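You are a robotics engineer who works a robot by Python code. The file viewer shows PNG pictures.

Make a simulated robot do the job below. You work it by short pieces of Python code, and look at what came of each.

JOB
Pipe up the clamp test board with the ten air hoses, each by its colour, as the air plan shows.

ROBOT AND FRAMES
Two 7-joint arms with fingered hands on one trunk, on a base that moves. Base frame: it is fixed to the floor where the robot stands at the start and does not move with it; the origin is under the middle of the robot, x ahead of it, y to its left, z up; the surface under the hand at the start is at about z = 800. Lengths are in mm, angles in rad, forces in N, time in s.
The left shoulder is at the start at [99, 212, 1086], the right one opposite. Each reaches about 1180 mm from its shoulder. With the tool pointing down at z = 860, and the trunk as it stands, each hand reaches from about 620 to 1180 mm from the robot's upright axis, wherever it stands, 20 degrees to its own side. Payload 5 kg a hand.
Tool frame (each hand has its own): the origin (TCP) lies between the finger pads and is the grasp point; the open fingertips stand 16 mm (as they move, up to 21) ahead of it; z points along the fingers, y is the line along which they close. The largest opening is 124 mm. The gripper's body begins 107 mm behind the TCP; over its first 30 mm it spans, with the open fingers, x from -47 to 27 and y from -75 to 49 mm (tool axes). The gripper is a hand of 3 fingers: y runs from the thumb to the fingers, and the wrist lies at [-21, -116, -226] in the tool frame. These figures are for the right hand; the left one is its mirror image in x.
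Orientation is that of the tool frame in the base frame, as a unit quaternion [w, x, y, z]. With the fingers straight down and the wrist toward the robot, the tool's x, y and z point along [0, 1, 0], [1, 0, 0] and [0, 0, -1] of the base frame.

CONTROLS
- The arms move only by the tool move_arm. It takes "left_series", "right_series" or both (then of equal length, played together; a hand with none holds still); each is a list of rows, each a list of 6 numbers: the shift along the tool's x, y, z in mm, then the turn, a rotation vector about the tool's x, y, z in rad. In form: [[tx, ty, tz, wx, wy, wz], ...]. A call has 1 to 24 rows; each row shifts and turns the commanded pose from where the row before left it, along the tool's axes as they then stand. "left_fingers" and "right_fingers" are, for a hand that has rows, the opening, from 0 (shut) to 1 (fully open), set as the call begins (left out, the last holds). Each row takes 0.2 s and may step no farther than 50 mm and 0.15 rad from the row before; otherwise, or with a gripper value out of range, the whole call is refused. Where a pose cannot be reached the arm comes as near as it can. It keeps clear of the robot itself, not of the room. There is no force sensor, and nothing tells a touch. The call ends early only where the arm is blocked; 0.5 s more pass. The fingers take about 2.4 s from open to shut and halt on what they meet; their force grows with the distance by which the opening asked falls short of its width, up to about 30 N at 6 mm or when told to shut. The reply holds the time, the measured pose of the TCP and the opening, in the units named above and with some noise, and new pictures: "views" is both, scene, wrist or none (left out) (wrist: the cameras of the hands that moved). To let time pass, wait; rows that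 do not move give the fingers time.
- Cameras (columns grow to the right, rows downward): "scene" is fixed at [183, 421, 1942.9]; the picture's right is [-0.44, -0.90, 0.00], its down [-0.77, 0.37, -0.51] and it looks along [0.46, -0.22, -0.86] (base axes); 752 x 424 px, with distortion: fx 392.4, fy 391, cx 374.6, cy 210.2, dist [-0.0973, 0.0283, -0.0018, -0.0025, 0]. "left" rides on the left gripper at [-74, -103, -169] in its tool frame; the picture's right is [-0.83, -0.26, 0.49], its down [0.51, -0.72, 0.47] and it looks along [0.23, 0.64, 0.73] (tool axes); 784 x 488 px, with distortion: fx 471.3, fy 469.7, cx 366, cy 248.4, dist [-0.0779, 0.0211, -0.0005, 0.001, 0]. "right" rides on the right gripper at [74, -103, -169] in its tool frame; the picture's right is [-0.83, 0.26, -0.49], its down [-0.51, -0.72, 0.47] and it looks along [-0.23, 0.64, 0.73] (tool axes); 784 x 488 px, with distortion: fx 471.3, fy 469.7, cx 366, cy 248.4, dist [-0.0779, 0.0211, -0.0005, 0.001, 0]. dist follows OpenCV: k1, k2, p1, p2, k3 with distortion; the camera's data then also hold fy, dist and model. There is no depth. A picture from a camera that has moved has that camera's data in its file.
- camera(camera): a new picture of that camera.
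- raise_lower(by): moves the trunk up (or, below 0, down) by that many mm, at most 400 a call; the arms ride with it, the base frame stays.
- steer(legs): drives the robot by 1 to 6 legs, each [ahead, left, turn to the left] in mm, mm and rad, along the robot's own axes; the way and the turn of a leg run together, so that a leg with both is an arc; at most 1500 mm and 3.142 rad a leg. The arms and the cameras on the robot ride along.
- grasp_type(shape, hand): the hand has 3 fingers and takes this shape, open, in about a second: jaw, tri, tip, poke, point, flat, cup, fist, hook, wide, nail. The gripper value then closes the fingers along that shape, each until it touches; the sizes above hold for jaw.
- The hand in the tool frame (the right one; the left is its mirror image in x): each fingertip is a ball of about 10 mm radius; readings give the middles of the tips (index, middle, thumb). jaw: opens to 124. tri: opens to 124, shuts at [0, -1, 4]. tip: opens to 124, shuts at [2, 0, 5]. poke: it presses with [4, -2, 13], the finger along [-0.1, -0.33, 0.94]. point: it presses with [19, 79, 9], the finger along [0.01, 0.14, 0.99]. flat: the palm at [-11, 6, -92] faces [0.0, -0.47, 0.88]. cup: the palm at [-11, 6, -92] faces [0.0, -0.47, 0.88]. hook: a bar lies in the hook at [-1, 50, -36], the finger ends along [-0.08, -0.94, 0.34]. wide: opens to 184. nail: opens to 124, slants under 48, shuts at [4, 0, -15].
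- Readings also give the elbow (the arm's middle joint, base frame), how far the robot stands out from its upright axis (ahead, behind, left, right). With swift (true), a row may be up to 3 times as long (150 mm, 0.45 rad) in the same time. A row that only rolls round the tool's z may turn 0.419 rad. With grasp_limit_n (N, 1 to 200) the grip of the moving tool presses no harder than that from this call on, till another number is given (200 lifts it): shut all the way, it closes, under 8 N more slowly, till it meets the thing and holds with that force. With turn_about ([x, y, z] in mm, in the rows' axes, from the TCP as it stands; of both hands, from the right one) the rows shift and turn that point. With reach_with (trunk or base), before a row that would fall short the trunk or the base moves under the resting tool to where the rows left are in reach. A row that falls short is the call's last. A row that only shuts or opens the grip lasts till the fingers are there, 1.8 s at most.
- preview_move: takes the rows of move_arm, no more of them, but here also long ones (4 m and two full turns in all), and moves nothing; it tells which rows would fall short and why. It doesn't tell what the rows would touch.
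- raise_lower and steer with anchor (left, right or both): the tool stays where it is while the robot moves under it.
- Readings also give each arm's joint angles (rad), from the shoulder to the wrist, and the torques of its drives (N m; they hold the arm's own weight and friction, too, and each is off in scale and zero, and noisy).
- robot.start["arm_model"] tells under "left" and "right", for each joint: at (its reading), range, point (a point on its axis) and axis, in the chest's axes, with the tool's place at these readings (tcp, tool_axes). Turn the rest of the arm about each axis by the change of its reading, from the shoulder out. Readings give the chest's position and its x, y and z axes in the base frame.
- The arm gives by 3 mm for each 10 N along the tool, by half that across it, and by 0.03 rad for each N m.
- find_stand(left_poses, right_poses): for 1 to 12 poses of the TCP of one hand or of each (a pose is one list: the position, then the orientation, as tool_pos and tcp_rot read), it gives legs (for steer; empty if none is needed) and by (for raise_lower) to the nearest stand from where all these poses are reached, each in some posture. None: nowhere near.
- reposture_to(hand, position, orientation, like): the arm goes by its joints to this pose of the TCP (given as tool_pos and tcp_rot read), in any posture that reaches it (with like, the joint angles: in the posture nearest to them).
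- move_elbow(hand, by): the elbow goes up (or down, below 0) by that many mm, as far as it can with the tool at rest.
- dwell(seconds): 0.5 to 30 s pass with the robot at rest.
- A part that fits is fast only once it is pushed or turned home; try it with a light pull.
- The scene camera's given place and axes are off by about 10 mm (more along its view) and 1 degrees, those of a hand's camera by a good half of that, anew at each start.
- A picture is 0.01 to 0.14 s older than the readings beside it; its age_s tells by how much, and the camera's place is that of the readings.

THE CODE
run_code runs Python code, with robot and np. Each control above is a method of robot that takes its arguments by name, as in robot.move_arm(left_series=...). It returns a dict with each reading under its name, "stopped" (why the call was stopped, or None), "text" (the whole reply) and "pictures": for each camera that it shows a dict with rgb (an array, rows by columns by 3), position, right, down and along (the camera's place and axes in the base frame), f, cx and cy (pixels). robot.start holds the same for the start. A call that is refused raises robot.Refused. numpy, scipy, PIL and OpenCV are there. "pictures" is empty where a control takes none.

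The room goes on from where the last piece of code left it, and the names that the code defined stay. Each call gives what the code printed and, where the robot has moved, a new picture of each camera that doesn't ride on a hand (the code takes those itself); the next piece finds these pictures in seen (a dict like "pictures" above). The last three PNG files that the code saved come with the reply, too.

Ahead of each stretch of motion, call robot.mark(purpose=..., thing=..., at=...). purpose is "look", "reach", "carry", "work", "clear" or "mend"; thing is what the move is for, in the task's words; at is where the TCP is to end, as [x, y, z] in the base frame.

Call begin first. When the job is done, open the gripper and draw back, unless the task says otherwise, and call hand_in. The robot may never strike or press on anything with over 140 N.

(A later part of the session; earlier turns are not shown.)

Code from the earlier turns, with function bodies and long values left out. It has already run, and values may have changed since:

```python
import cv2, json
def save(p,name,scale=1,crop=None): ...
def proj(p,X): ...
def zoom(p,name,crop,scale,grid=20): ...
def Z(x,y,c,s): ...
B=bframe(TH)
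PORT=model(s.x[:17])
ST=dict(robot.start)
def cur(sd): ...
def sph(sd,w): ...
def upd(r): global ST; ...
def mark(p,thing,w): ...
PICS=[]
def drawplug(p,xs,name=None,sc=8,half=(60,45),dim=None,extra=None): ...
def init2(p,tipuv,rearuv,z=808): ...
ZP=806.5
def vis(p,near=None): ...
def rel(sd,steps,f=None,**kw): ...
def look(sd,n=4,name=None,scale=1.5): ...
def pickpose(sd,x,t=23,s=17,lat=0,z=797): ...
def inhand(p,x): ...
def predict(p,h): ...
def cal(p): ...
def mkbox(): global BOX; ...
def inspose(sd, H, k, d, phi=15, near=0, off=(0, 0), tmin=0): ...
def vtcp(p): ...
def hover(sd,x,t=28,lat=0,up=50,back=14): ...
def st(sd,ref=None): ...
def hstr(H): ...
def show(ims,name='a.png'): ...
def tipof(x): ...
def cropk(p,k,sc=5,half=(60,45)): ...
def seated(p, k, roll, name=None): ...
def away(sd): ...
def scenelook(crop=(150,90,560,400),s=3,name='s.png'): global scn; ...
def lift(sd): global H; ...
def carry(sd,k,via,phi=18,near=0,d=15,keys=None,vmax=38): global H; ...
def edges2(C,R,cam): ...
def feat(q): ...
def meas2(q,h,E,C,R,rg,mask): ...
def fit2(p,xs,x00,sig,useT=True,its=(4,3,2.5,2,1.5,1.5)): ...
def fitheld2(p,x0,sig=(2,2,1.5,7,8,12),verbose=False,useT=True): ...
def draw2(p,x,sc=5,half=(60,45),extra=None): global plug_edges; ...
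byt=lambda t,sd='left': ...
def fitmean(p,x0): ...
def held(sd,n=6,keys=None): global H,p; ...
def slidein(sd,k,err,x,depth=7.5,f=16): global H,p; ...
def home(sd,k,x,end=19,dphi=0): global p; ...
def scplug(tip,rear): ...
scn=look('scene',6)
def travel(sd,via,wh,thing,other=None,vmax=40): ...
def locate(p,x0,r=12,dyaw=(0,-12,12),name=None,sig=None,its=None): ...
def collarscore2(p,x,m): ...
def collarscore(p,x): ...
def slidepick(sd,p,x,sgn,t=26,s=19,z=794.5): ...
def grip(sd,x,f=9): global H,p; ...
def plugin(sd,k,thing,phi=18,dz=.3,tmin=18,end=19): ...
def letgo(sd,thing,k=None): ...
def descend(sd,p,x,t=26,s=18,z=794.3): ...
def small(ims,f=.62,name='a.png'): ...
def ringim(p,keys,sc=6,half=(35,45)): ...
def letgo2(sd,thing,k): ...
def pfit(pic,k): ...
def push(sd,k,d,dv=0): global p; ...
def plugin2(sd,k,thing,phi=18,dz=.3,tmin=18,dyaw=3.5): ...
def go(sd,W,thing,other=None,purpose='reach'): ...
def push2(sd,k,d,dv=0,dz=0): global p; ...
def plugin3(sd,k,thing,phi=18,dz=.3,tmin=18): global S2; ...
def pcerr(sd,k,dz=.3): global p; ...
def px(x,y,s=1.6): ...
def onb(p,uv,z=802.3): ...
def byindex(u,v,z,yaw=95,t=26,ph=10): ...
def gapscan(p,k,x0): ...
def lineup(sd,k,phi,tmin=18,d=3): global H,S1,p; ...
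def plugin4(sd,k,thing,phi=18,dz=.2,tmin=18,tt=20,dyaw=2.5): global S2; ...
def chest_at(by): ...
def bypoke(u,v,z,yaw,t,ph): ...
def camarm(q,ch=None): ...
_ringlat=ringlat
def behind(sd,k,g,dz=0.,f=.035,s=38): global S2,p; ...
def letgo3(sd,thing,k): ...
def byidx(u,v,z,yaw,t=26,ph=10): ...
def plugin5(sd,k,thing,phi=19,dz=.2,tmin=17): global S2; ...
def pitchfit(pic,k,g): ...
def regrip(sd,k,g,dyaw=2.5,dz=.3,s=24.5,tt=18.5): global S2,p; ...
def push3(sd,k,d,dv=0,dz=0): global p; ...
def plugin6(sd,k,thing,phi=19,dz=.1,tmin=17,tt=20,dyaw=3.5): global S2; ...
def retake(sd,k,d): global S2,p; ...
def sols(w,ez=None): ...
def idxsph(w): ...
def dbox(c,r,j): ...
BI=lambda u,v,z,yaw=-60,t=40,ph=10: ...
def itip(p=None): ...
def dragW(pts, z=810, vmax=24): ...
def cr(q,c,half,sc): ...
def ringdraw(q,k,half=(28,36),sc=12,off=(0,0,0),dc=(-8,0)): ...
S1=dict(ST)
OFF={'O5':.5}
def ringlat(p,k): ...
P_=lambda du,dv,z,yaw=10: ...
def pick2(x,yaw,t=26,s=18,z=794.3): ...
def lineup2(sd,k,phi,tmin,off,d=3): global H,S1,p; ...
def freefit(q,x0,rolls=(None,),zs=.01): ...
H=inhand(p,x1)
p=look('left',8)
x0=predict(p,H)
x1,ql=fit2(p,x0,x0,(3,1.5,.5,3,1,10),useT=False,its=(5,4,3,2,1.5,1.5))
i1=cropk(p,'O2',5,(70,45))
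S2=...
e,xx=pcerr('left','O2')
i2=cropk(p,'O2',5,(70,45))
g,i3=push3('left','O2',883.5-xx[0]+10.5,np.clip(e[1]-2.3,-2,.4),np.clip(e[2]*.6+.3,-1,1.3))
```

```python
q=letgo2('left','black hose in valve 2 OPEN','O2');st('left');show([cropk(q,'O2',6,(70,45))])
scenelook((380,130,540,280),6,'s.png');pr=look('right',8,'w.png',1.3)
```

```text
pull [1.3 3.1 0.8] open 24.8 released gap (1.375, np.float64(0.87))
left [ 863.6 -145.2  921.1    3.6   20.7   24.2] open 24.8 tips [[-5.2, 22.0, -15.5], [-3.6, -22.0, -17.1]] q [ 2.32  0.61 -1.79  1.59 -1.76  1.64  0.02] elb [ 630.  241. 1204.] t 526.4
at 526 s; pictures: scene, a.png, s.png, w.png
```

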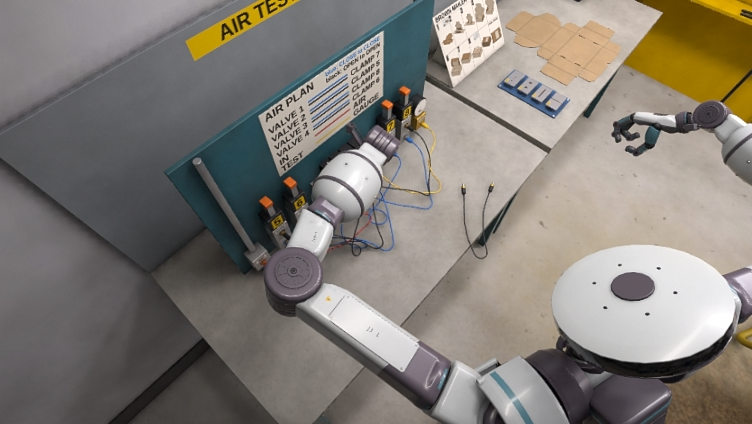

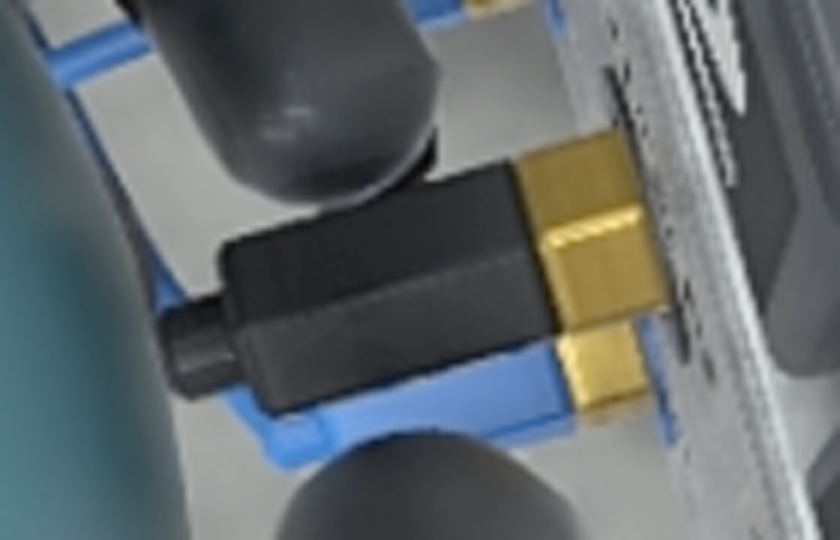

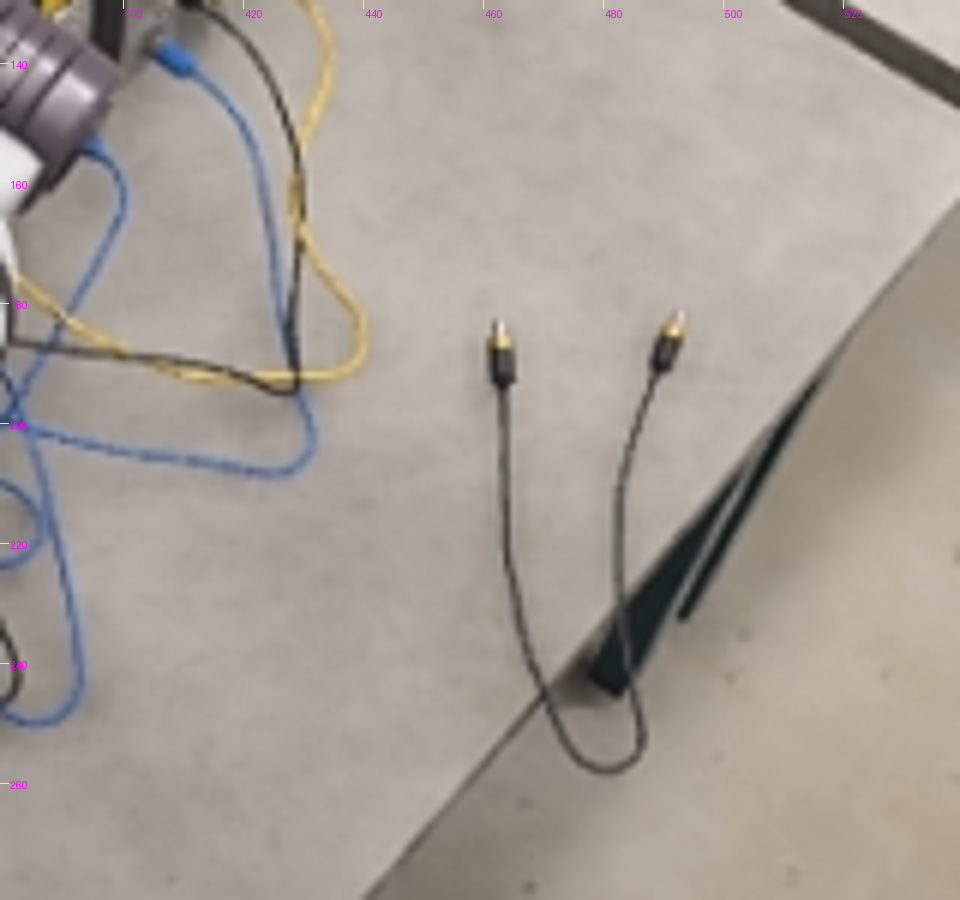

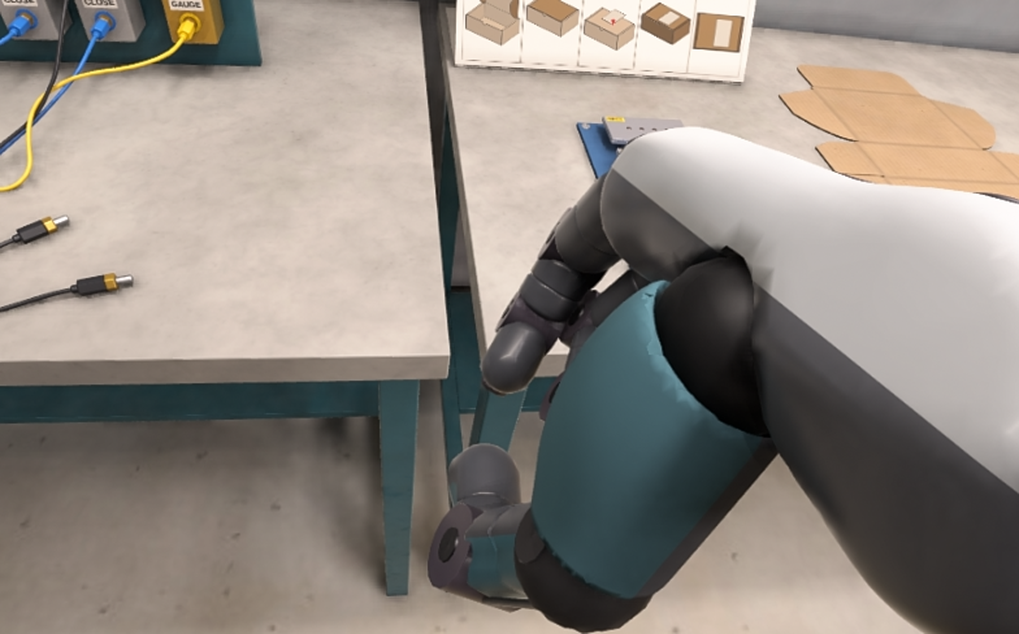

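```python
c_=(380,130);xa=scplug(Z(499,321,c_,6),Z(504,388,c_,6));xb=scplug(Z(681,312,c_,6),Z(659,373,c_,6));print(xa.round(1),xb.round(1))
xr=init2(pr,px(68,219,1.3),px(17,238,1.3),ZP);print(xr.round(1),init2(pr,px(132,280,1.3),px(74,289,1.3),ZP).round(1))
xa=(xa+xr)/2;wh=hover('left',xa,26);print(wh.round());print(sols(pickpose('left',xa,26)))
travel('left',[[740,-230,1010,-12,23,14],[630,-410,940,-45,26,3]],wh,'black hose plug')
p=look('left',6,'w.png',1.2);x=locate(p,xa,10);show([drawplug(p,[x],sc=5,half=(80,60))])
```

```text
[ 616.1 -450.6  805.4  -50.9    0.     0. ] [ 543.2 -527.3  805.4  -72.4    0.     0. ]
[ 615.  -450.6  805.4  -54.4    0.     0. ] [ 540.8 -525.6  805.4  -77.3    0.     0. ]
[ 600. -428.  844.  -53.   26.    0.]
sg1 m0.38 q[ 2.27 -0.02 -2.03  1.69 -2.11  1.59 -0.16] elb[ 588.  -46. 1188.] ez 950..1351 cam(-46, 102)
   sg-1 m0.18 q[ 2.04  0.07 -1.78  1.69  0.79 -1.8   2.82] elb[ 601.  -12. 1084.] ez 950..1188 cam(-47, 101)
16 (np.float64(21.6), 'row', 0, 'sph', 3, 'box', 2) 345 every row is in reach
left [ 599.5 -427.8  843.5  -52.8   26.1    0.1] open 25.1 tips [[-5.2, 22.0, -15.5], [-3.6, -22.0, -17.1]] q [ 2.32  0.02 -1.98  1.76 -2.08  1.64 -0.17] elb [ 593.  -31. 1214.] t 530.0
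plug [ 615.9 -450.6  805.4  -48.8    0.     0.8] (0.28, 45, 73) collar 0.9
at 530 s; pictures: scene, w.png, a.png
```

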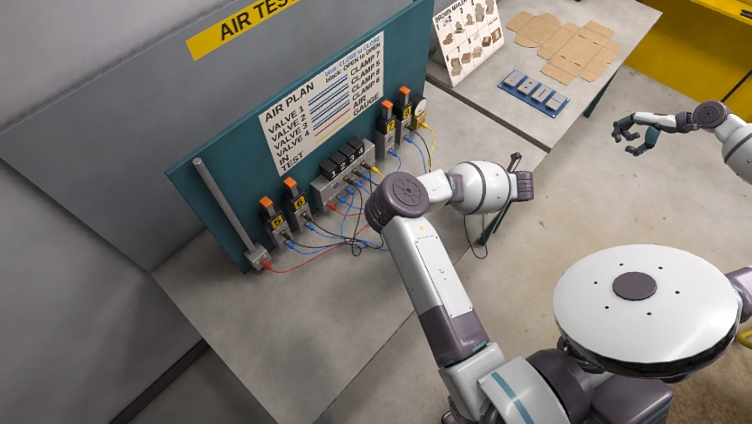

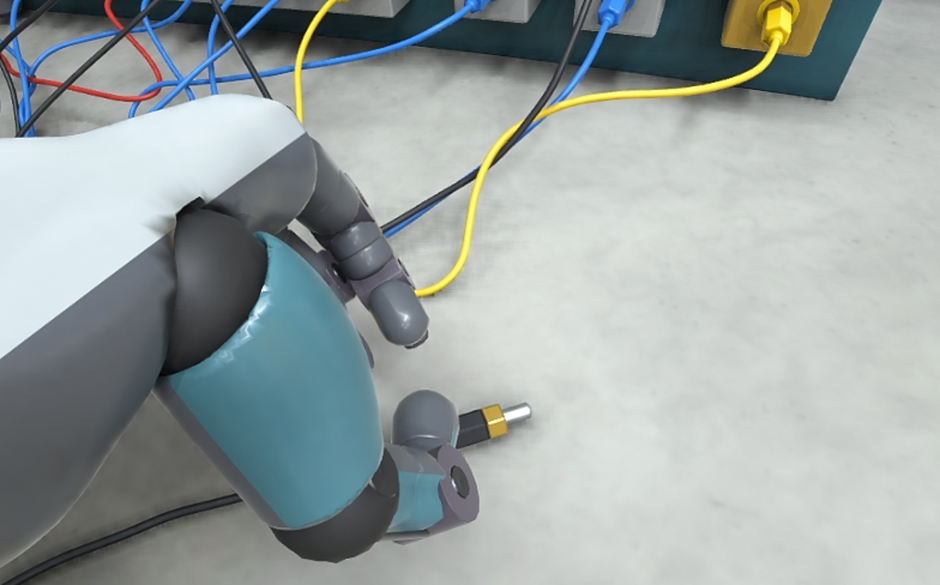

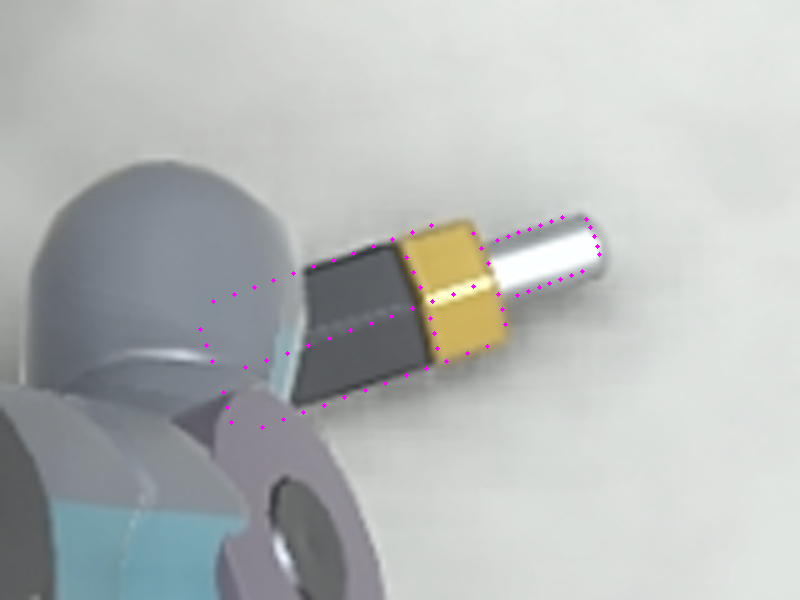

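```python
wp=pickpose('left',x,26,s=18,z=794.3);c,r=sph('left',wp)
pts=[onb(p,px(*xy,1.2),803) for xy in[(425,293),(455,275)]]+[onb(scn,Z(*xy,(380,130),6),803) for xy in[(310,445),(280,473),(200,465),(320,378),(362,345)]]
dm=[round((np.linalg.norm(c-a,axis=1)-r).min()) for a in pts];print(np.array(pts).round(),dm)
if min(dm)>8:
    mark('reach','black hose plug',wp);x[3]=-49.5;wp=descend('left',p,x);q=look('left',4);print(vis(q).round(1),wp.round(1));x1=locate(q,x,4,(0,-5,5));show([drawplug(q,[x1],sc=5,half=(80,60))])
```

```text
[[ 672. -391.  803.]
 [ 689. -401.  803.]
 [ 657. -319.  803.]
 [ 658. -293.  803.]
 [ 695. -266.  803.]
 [ 681. -360.  803.]
 [ 677. -395.  803.]] [38, 51, 70, 90, 129, 53, 41]
left [ 608.  -438.6  795.3  -49.7   25.9   -0. ] open 25.2 tips [[-5.2, 22.0, -15.5], [-3.6, -22.0, -17.1]] q [ 2.25 -0.03 -2.02  1.66 -2.1   1.62 -0.13] elb [ 587.  -52. 1180.] t 531.0 F [ 0.3 -0.2  0.4]
[ 607.8 -438.6  795.3  -49.7   25.9   -0. ] [ 607.1 -439.1  794.3  -49.5   26.     0. ]
plug [ 616.2 -450.3  805.4  -50.2    0.     0.1] (0.36, 49, 73) collar 0.95
at 531 s; pictures: scene, a.png
```

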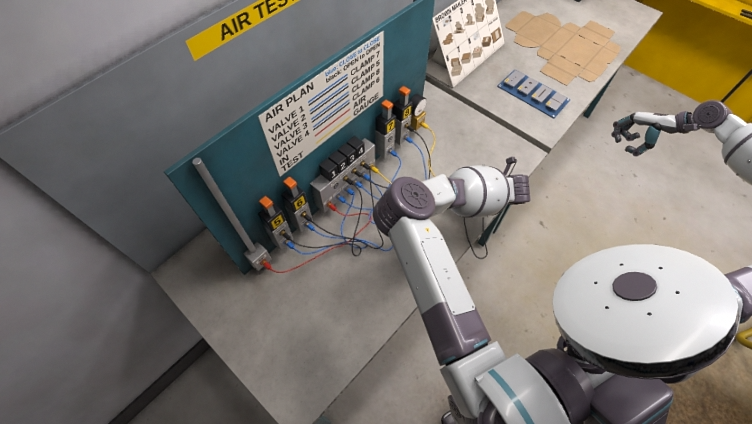

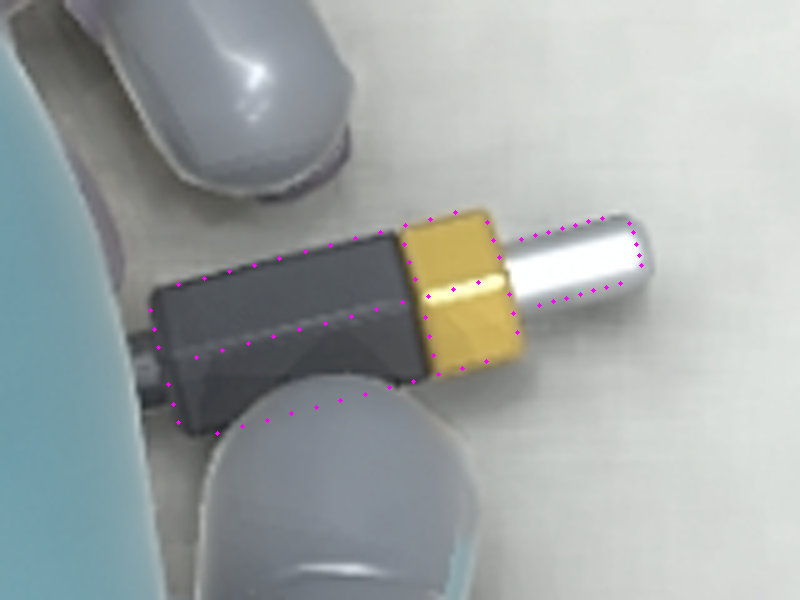

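```python
i0=grip('left',x1);mark('carry','black hose plug to valve 1 OPEN',inspose('left',H,'O1',15,24,tmin=18));i1=lift('left');show([cv2.resize(i0,(600,450)),cv2.resize(i1,(600,450))]);print(freefit(p,predict(p,H),zs=5)[:2])
```

```text
left [ 607.7 -438.5  795.8  -49.7   25.9   -0. ] open 5.8 tips [[-6.3, 11.2, -14.3], [-3.3, -17.3, -16.2]] q [ 2.25 -0.02 -2.02  1.66 -2.1   1.62 -0.13] elb [ 587.  -52. 1180.] t 532.9
gripped [ 615.3 -451.4  805.4  -54.4   -0.6    5.9] (0.46, 34, 73) H [-17.6  -2.4  -2.1] t 26.4 yaw -4.8
left [ 608.  -438.4  820.1  -49.7   25.9   -0. ] open 4.7 tips [[-6.3, 11.2, -14.3], [-3.5, -16.2, -15.5]] q [ 2.28 -0.02 -1.99  1.68 -2.08  1.64 -0.15] elb [ 589.  -44. 1192.] t 533.9
held [ 614.7 -451.5  830.1  -56.8    5.4    4.4] z/pitch 830.7/7.7, 829.5/3.1 sc 0.72 d [14.5 16.8] H [-17.8  -3.3  -2.2] t 20.3 yaw -7.1
[([614.6, -451.3, 830.4, -57.8, 7.8, 4.5], 0.72), ([614.7, -451.3, 830.4, -57.8, 7.9, 4.4], 0.72)]
at 534 s; pictures: scene, a.png
```

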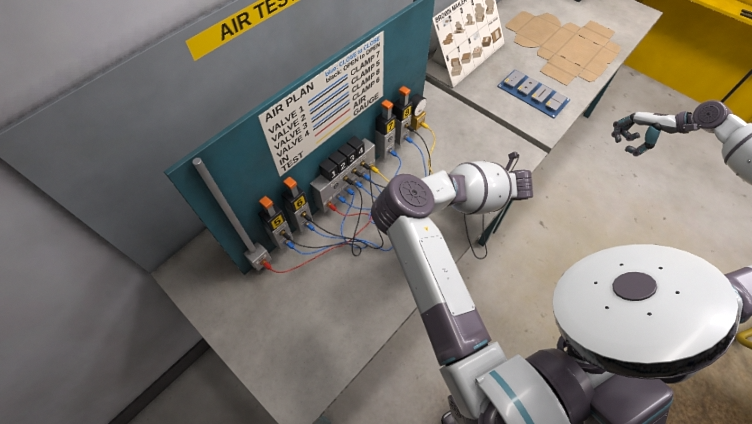

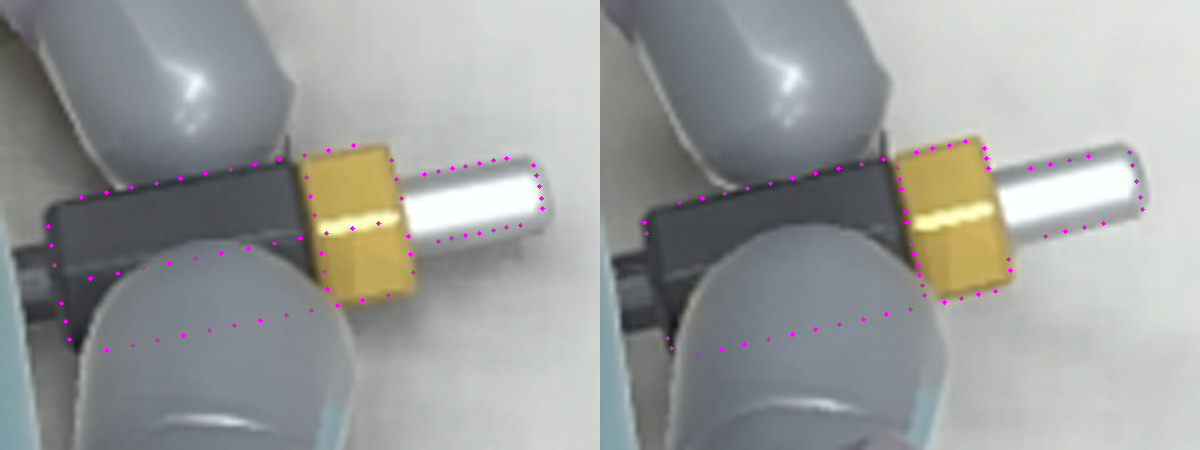

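```python
x,im=carry('left','O1',[[670,-435,920,-38,23,6],[760,-300,1005,-12,21,16],[775,-115,1000,5,20,24]],24,near=0,vmax=34);show([im]);save(p,'w.png',1.2)
print(freefit(p,x,zs=5)[:2],(B.T@_ringlat(p,'O1')[0]).round(2))
```

```text
19 (np.float64(36.9), 'row', 16, 'sph', 8, 'box', 3) 332 every row is in reach
left [839.2 -97.7 925.6   8.   17.3  23.7] open 3.5 tips [[-5.7, 11.2, -12.7], [-3.5, -16.2, -15.5]] q [ 2.39  0.69 -1.87  1.69 -1.67  1.64  0.07] elb [ 617.  286. 1227.] t 538.1
held [853.6 -94.1 934.5   9.7   3.  -18.5] z/pitch 934.8/5.1, 934.1/0.9 sc 0.78 d [14.2 16.5] H [-17.1  -1.7  -4.1] t 13.8 yaw 0.4
tip [865.5 -92.  935.1] port [883.5 -96.8 934.2]
[([853.2, -93.8, 932.6, 8.9, 5.8, -19.5], 0.81), ([853.2, -93.8, 932.4, 8.9, 6.1, -19.3], 0.81)] [-0.    0.99  0.13]
at 538 s; pictures: scene, a.png, w.png
```

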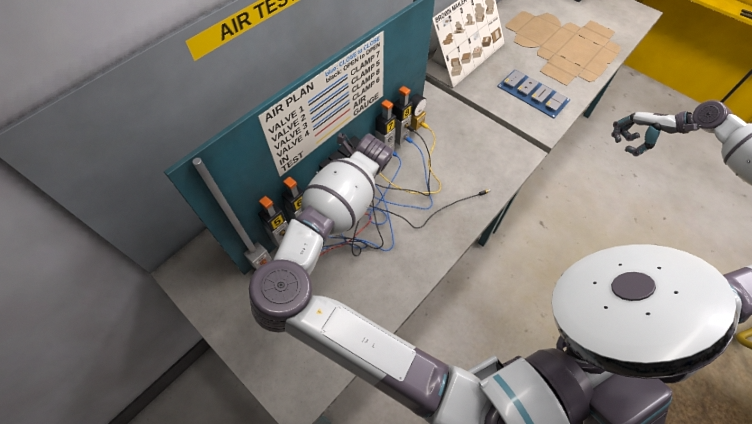

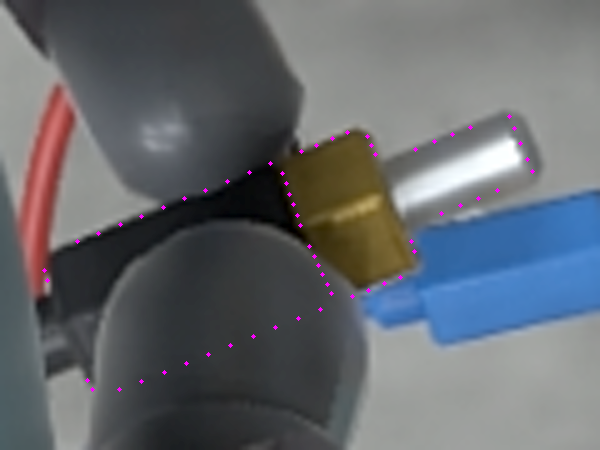

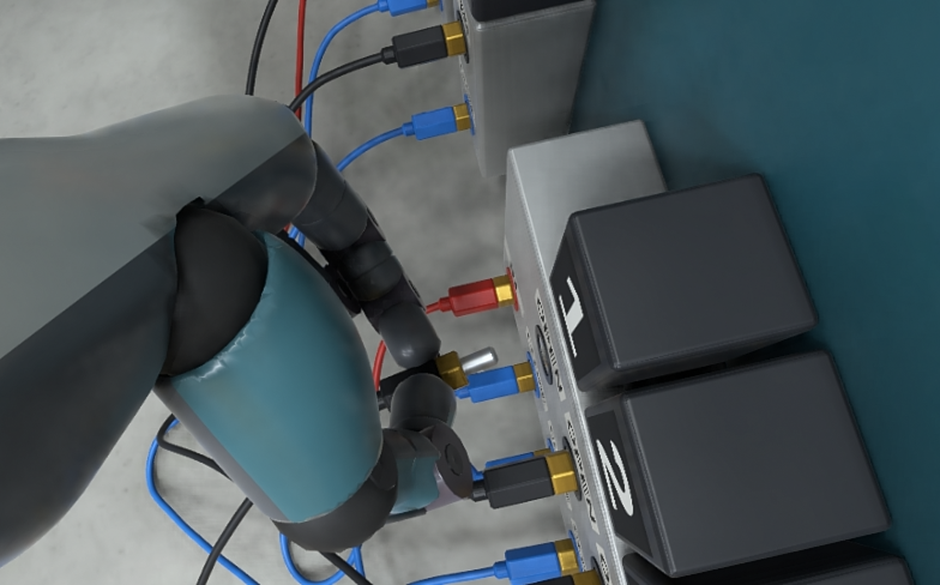

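```python
OFF['O1']=.9
mark('work','black hose plug into valve 1 OPEN',inspose('left',H,'O1',-8,24,tmin=16))
x=lineup2('left','O1',24,16,(.9,1.9));ff=freefit(p,x,zs=5);print(ff[:3],[tipof(np.array(o[0])).round(1) for o in ff])
```

```text
clear (np.float64(10.0), 'row', 0, 'sph', 2, 'box', 2) [853.  -98.  927.1  -0.4  16.2  24. ]
left [853.8 -98.9 926.6  -0.6  16.4  24.4] open 3.8 tips [[-6.1, 10.9, -14.2], [-3.4, -16.0, -16.0]] q [ 2.38  0.71 -1.86  1.67 -1.69  1.59 -0.12] elb [ 616.  294. 1224.] t 539.3
ring [-0.   0.1  0. ] (0.21, 21.25) tip [880.9 -97.  936.1] pred [880.7 -97.2 936.1] port [883.5 -96.8 934.2] 0.55 [868.7 -97.3 935.6   1.5   2.3 -20.1]
[([868.4, -96.8, 932.3, 0.6, 6.4, -18.0], 0.77), ([868.5, -97.0, 933.1, 0.5, 6.7, -21.0], 0.77), ([868.4, -96.8, 932.3, 0.6, 6.5, -18.0], 0.77)] [array([880.5, -96.7, 933.7]), array([880.6, -96.9, 934.5]), array([880.5, -96.7, 933.7])]
at 539 s; pictures: scene, a.png
```

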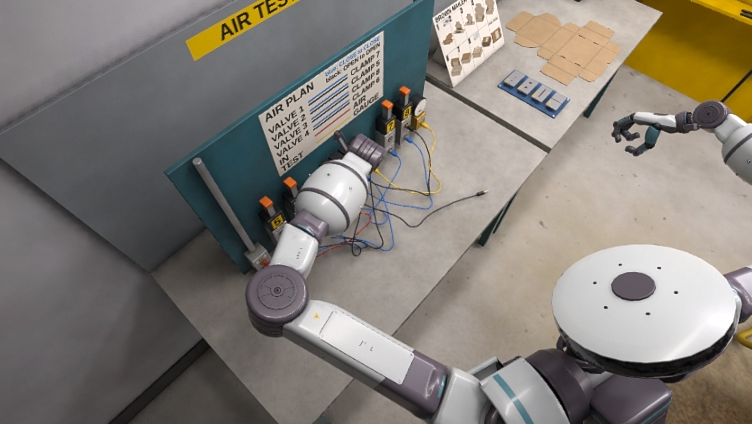

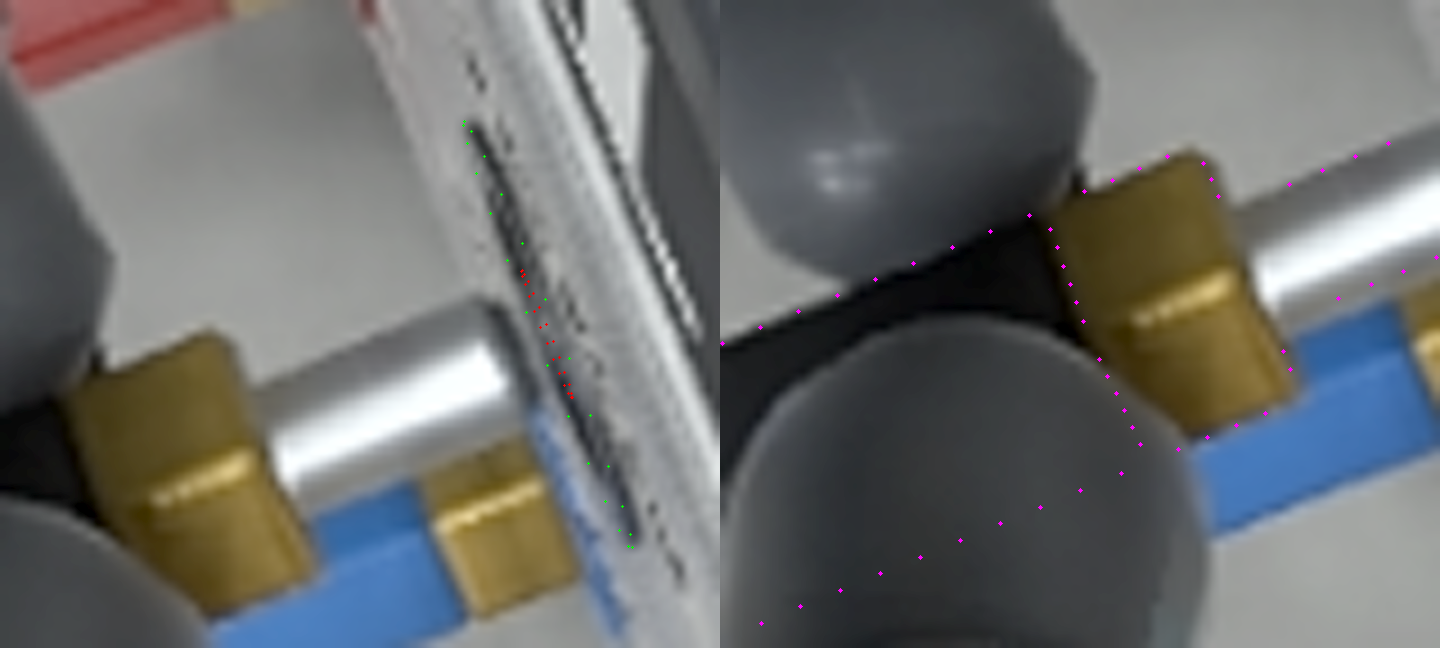

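```python
H=inhand(p,x);OFF['O1']=.4
rel('left',[[.8,0,.3],[2.4,0,0],[2.6,0,0]],0,grasp_limit_n=16);st('left',S1)
p=look('left',8);x0=predict(p,H);x1,ql=fit2(p,x0,x0,(3,1.5,.5,3,1,10),useT=False,its=(5,4,3,2,1.5,1.5));print(x1.round(1),x0.round(1),ql);print(freefit(p,x1,zs=5)[:2])
show([ringdraw(p,'O1',(55,36),6,dc=(-35,0)),cv2.resize(draw2(p,x1,6,(55,36)),(660,432))])
```

```text
left [856.8 -99.3 927.5  -0.6  16.4  24.1] open 3.5 tips [[-6.1, 10.9, -14.2], [-2.8, -14.8, -16.1]] q [ 2.38  0.71 -1.86  1.66 -1.7   1.59 -0.13] elb [ 616.  292. 1225.] t 540.3 F [-6.   0.1 -1.1]
[869.9 -96.4 935.2   1.5   3.4 -20.1] [871.6 -96.9 935.1   1.5   2.3 -20. ] {'sc': 0.7, 'med': 0.22, 'd': array([14.2, 15.8]), 'sd': array([0.5, 0.7])}
[([869.8, -95.9, 931.2, 0.9, 7.2, -18.2], 0.81), ([869.7, -95.9, 931.2, 1.0, 6.6, -18.1], 0.77)]
at 540 s; pictures: scene, a.png
```

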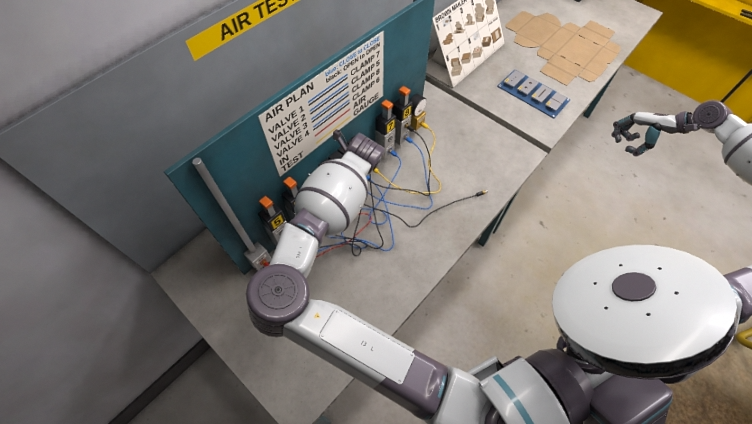

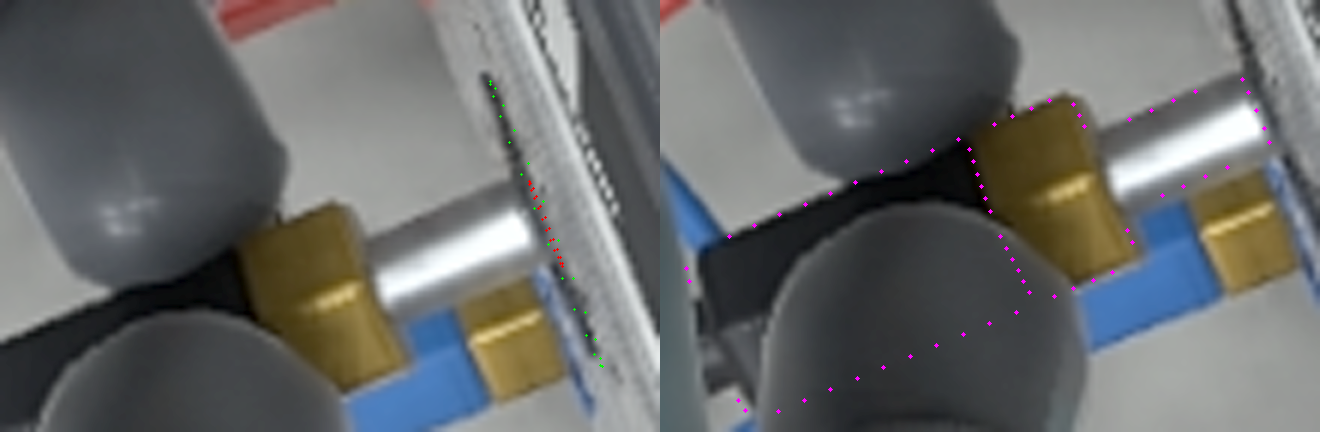

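```python
PL=[q for q in PICS if q['side']=='left'];byT={q['st']['time']:q for q in PL}
ims=[]
for t_,k in[(517.0,'O2'),(518.3,'O2'),(540.3,'O1')]:
    q=byT[t_];c=proj(cal(q),PORT[k]-B[:,0]*9)[0].astype(int);ims.append(cr(q,c,(30,30),8));print(t_,(B.T@cal(q)['position']).round(1),vis(q,0).round(1))
show(ims)
def midz(q):
    pp,RR=vtcp(q);T_=np.array(q['st']['left_fingertips']);return (B.T@(pp+RR@T_[[0,2]].mean(0))).round(1),round(np.linalg.norm(T_[0]-T_[2]),1)
for t_ in(487.3,491.1,492.0,492.9,493.7,515.9,517.0,518.3,519.3,538.1,539.3,540.3): print(t_,midz(byT[t_]),byT[t_]['st']['left_opening'])
```

```text
517.0 [ 879.5 -164.7 1135.9] [ 853.9 -139.5  925.8    1.6   14.9   24.2]
518.3 [ 881.1 -163.2 1137.9] [ 855.8 -138.2  927.8    1.5   15.    24.2]
540.3 [ 876.1 -124.7 1137.1] [856.1 -98.8 926.5  -0.6  16.4  24.2]
487.3 (array([851. , 129.5, 939.5]), np.float64(26.5)) 3.8
491.1 (array([859.3, 130.2, 939.7]), np.float64(27.0)) 2.5
492.0 (array([862.5, 130. , 940.7]), np.float64(27.0)) 2.5
492.9 (array([865.2, 130. , 940.6]), np.float64(27.0)) 2.4
493.7 (array([868. , 130.5, 940.1]), np.float64(27.0)) 2.4
515.9 (array([ 850.2, -135. ,  938.9]), np.float64(26.4)) 6.3
517.0 (array([ 853.8, -134. ,  940.4]), np.float64(25.2)) 6.7
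518.3 (array([ 855.9, -133.6,  942.8]), np.float64(27.3)) 5.7
519.3 (array([ 859.9, -134.4,  942.3]), np.float64(25.7)) 5.4
538.1 (array([838.6, -94.5, 940.2]), np.float64(27.6)) 3.5
539.3 (array([853.6, -95.1, 942.5]), np.float64(27.1)) 3.8
540.3 (array([856.2, -94.1, 941.7]), np.float64(26.0)) 3.5
at 540 s; pictures: a.png
```

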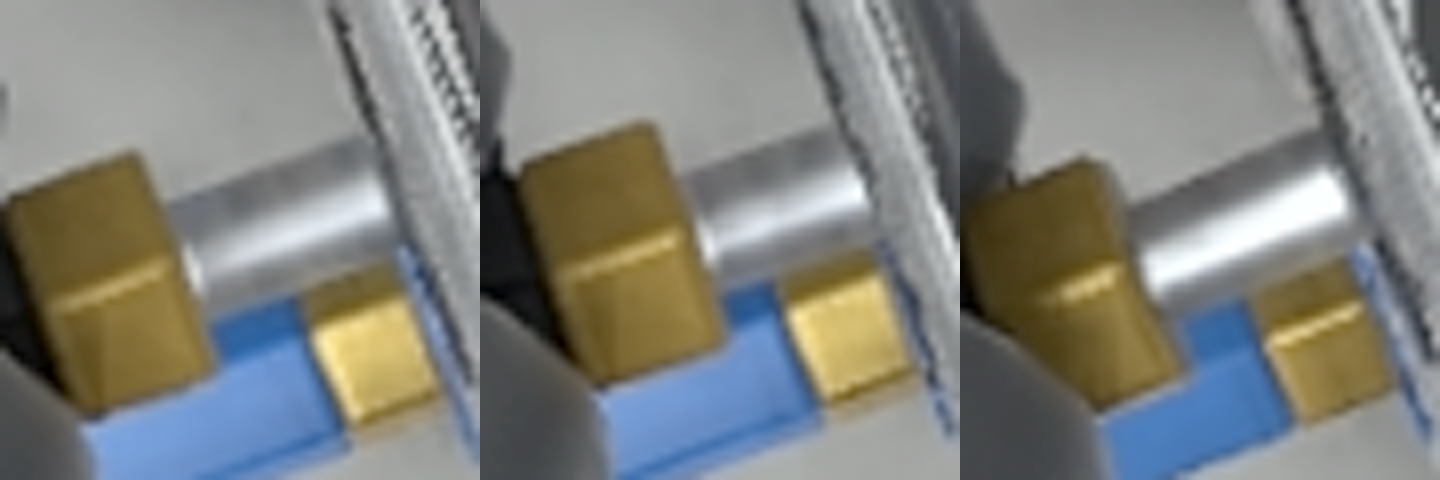

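```python
mark('mend','black hose plug into valve 1 OPEN',cur('left')+[3,0,-2,0,0,0])
rel('left',[[-2.8,0,-.5],[-.6,0,-1.7],[1.9,0,0],[1.9,0,0]]);st('left',S1)
p=look('left',8);x0=predict(p,H);x0[0]-=1.4;x1,ql=fit2(p,x0,x0,(3,1.5,.5,3,1,10),useT=False,its=(5,4,3,2,1.5,1.5));print(x1.round(1),x0.round(1),ql,midz(p));print(freefit(p,x1,zs=5)[:2])
show([ringdraw(p,'O1',(55,36),6,dc=(-35,0)),cv2.resize(draw2(p,x1,6,(55,36)),(660,432))])
```

```text
left [ 858.8 -100.1  925.1   -0.5   16.4   24.4] open 3.1 tips [[-5.8, 10.3, -13.5], [-4.1, -17.2, -15.7]] q [ 2.38  0.71 -1.86  1.65 -1.7   1.59 -0.13] elb [ 615.  288. 1222.] t 541.6 F [-2.1 -0.  -0.5]
[872.9 -97.5 933.6   2.5   3.6 -20.7] [872.5 -97.8 933.7   1.6   2.3 -20.1] {'sc': 0.73, 'med': 0.23, 'd': array([13.6, 17.8]), 'sd': array([0.5, 0.7])} (array([859.1, -96.6, 940.5]), np.float64(27.6))
[([872.6, -96.6, 927.2, 1.9, 7.2, -17.1], 0.77), ([872.6, -96.6, 927.1, 2.0, 7.1, -17.2], 0.75)]
at 542 s; pictures: scene, a.png
```

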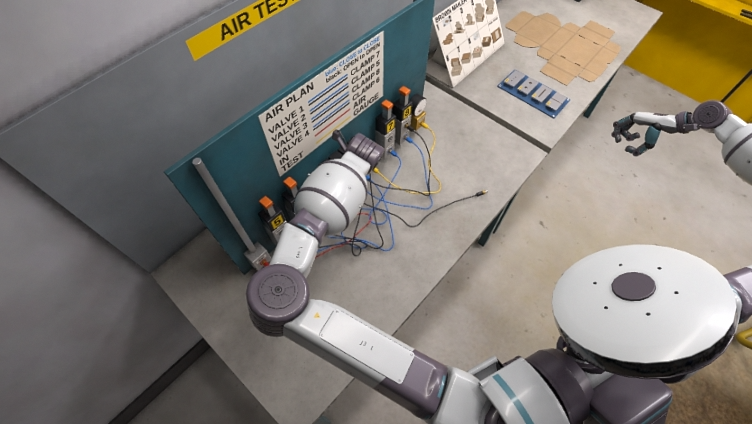

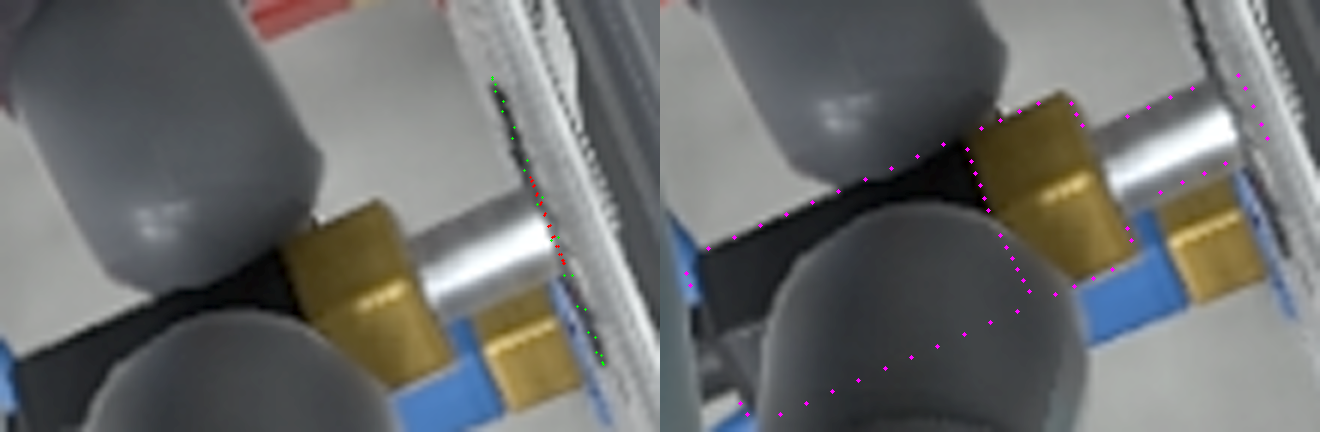

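```python
mark('work','black hose plug into valve 1 OPEN',cur('left')+[8,-2,-3,4,4,0])
H=inhand(p,x1);rel('left',[[2,0,.2],[2.2,.2,.4],[2,0,.4]]);st('left',S1)
p=look('left',8);x0=predict(p,H);x1,ql=fit2(p,x0,x0,(3,1.5,.5,3,1,10),useT=False,its=(5,4,3,2,1.5,1.5));g=883.5-x1[0];print(x1.round(1),x0.round(1),ql,g);i1=cropk(p,'O1',5,(70,45))
if g<7.3:
    S2=dict(S1);g,i2,xx,e=regrip('left','O1',g,3.5,-.6,tt=20.5,s=23);print(g,ST['left_opening']);show([i1,cropk(p,'O1',5,(70,45))])
else: show([i1])
```

```text
left [863.5 -98.3 925.6  -0.4  16.3  24.4] open 2.7 tips [[-5.8, 10.3, -13.5], [-3.0, -15.0, -16.5]] q [ 2.37  0.7  -1.86  1.64 -1.7   1.59 -0.14] elb [ 618.  290. 1224.] t 542.7 F [-7.3  0.2 -1.9]
[876.8 -96.2 933.9   1.4   3.4 -19.3] [877.7 -96.2 933.9   2.5   3.5 -20.7] {'sc': 0.72, 'med': 0.11, 'd': array([13.4, 16.4]), 'sd': array([0.5, 0.7])} 6.65013123024346
shift [-8.9 -4.7 -5.8  3.9  4.1  0. ]
before closing [ 0.7  2.3 -1.7]
left [ 856.4 -101.1  917.3    3.8   20.2   24.2] open 11.1 tips [[-11.7, 11.8, -16.0], [-3.1, -15.1, -18.0]] q [ 2.36  0.69 -1.87  1.68 -1.74  1.59  0.02] elb [ 618.  284. 1224.] t 544.9 F [-2.3  3.6 -2.9]
gap 6.875 plug [877.  -95.8 934.5  -1.   -1.7  29.4] (0.39, 37, 73) tips [[860.2, -82.0, 930.5], [853.1, -107.5, 940.6]]
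pc to axis [29.8 -1.1  1.8]
(6.875, np.float64(0.77)) 11.1
at 545 s; pictures: scene, a.png
```

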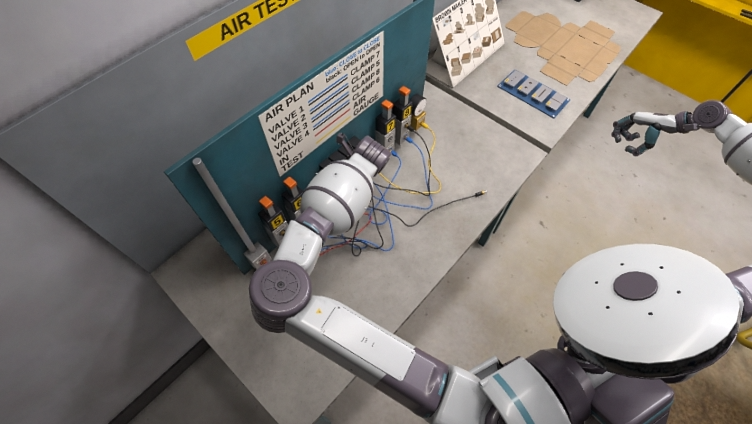

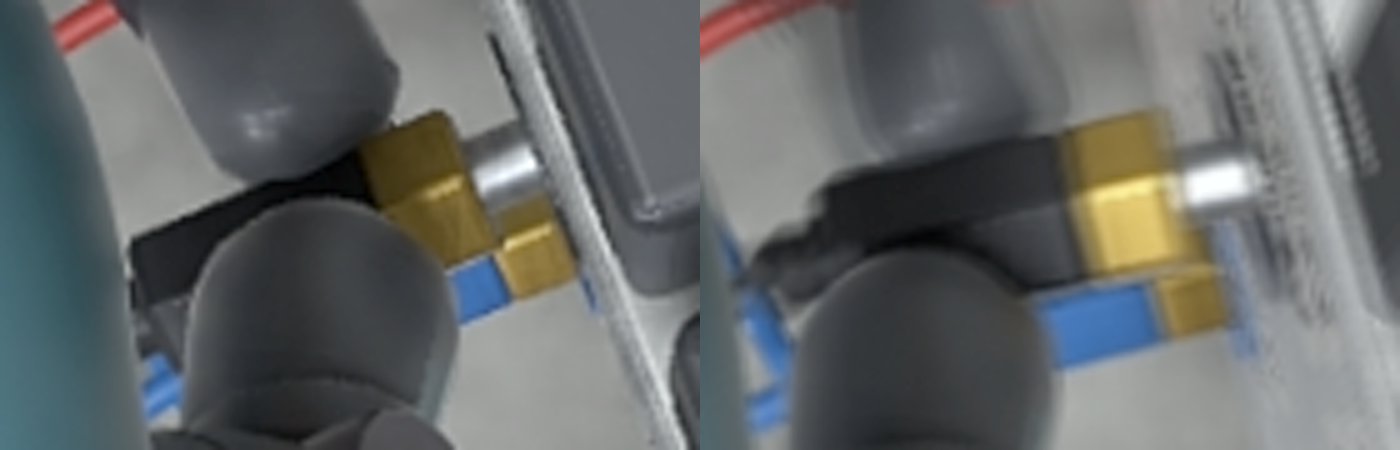

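```python
r=upd(robot.camera(camera='left')) if False else None
e,xx=pcerr('left','O1');st('left',S2);show([cropk(p,'O1',7,(70,45))])
```

```text
gap 7.5 plug [876.2 -96.7 934.   -1.1   5.   28.5] (0.45, 36, 73) tips [[860.3, -83.1, 930.8], [853.2, -108.6, 940.8]]
pc to axis [29.7 -0.   1.6]
left [ 856.4 -101.1  917.3    3.8   20.2   24.2] open 11.1 tips [[-11.7, 11.8, -16.0], [-3.1, -15.1, -18.0]] q [ 2.36  0.69 -1.87  1.68 -1.74  1.59  0.02] elb [ 618.  284. 1224.] t 544.9 F [-2.3  3.6 -2.9]
at 545 s; pictures: a.png
```

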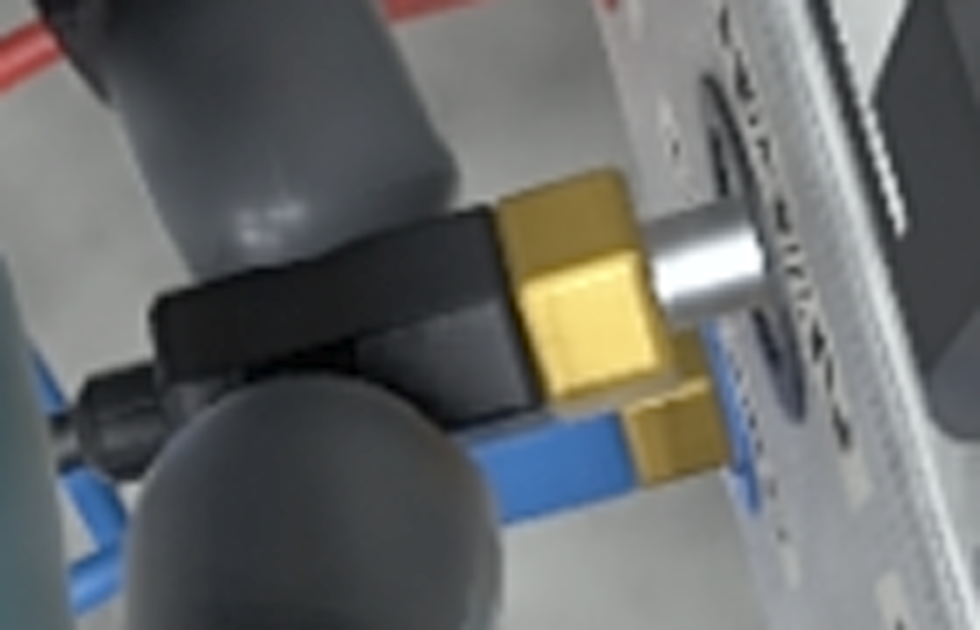

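```python
rel('left',[[.4,-1.3,.7]]);st('left',S2);e,xx=pcerr('left','O1');i2=cropk(p,'O1',5,(70,45))
if ST['left_opening']>7 and abs(e[2])<2.3 and 883.5-xx[0]<9:
    g,i3=push3('left','O1',883.5-xx[0]+10.5,np.clip(e[1]-2.3,-2,.4),np.clip(e[2]*.6+.3,-1,1.3));show([i2,cropk(p,'O1',5,(70,45))])
else: show([i2])
```

```text
left [ 857.8 -104.3  919.9    3.4   20.6   24.1] open 8.3 tips [[-6.6, 12.1, -14.9], [-1.7, -15.8, -17.5]] q [ 2.36  0.69 -1.87  1.67 -1.74  1.59  0.02] elb [ 618.  282. 1227.] t 546.0 F [1.  1.6 2.1]
gap 6.375 plug [877.3 -96.8 934.9   0.8   5.4  35.1] (0.42, 34, 73) tips [[857.2, -86.0, 930.2], [853.2, -111.4, 942.2]]
pc to axis [28.6  1.7 -0.4]
left [ 865.6 -102.4  920.9    4.2   20.3   24.2] open 9.1 tips [[-10.4, 13.0, -14.8], [-1.3, -12.4, -19.0]] q [ 2.35  0.68 -1.87  1.64 -1.74  1.59  0.  ] elb [ 622.  281. 1222.] t 547.6 F [-16.9   4.8  -1.2]
home gap (0.125, np.float64(0.81))
at 548 s; pictures: scene, a.png
```

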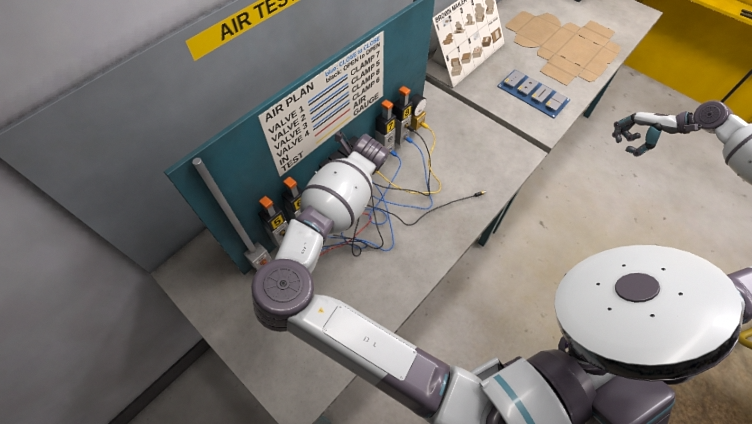

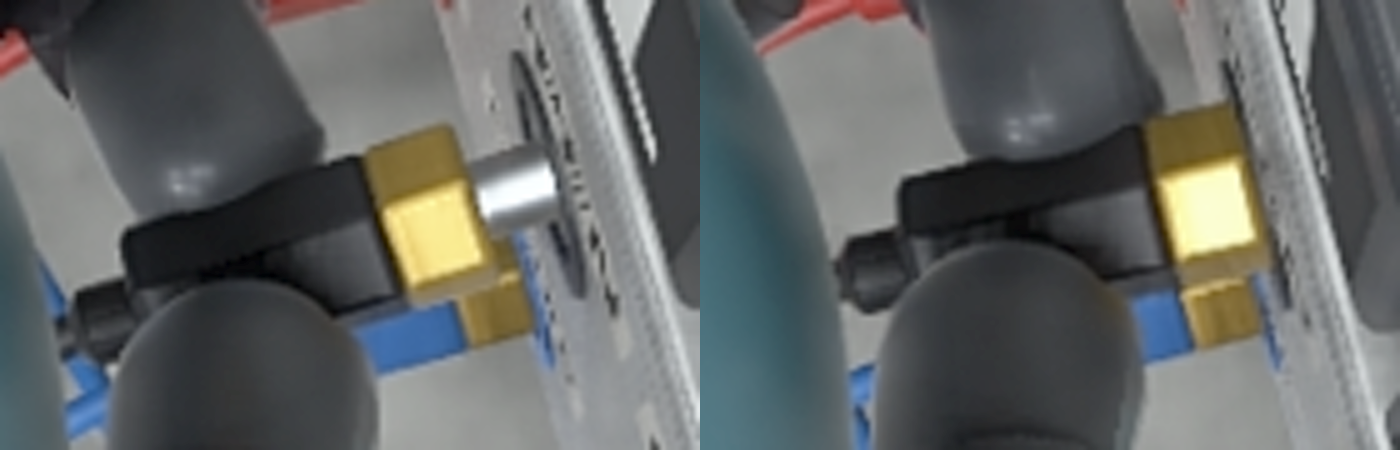

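```python
q=letgo2('left','black hose in valve 1 OPEN','O1');st('left');show([cropk(q,'O1',6,(70,45))])
scenelook((380,130,540,280),6,'s.png');pr=look('right',8);zoom(pr,'w.png',(0,120,200,300),4,20)
```

```text
pull [3.8 3.5 2.2] open 25.9 released gap (0.625, np.float64(0.86))
left [ 863.2 -104.9  919.6    3.3   20.5   24.2] open 25.9 tips [[-5.5, 22.2, -14.9], [-1.6, -23.0, -16.2]] q [ 2.36  0.68 -1.87  1.66 -1.75  1.59  0.01] elb [ 618.  279. 1224.] t 550.0
at 550 s; pictures: scene, a.png, s.png, w.png
```

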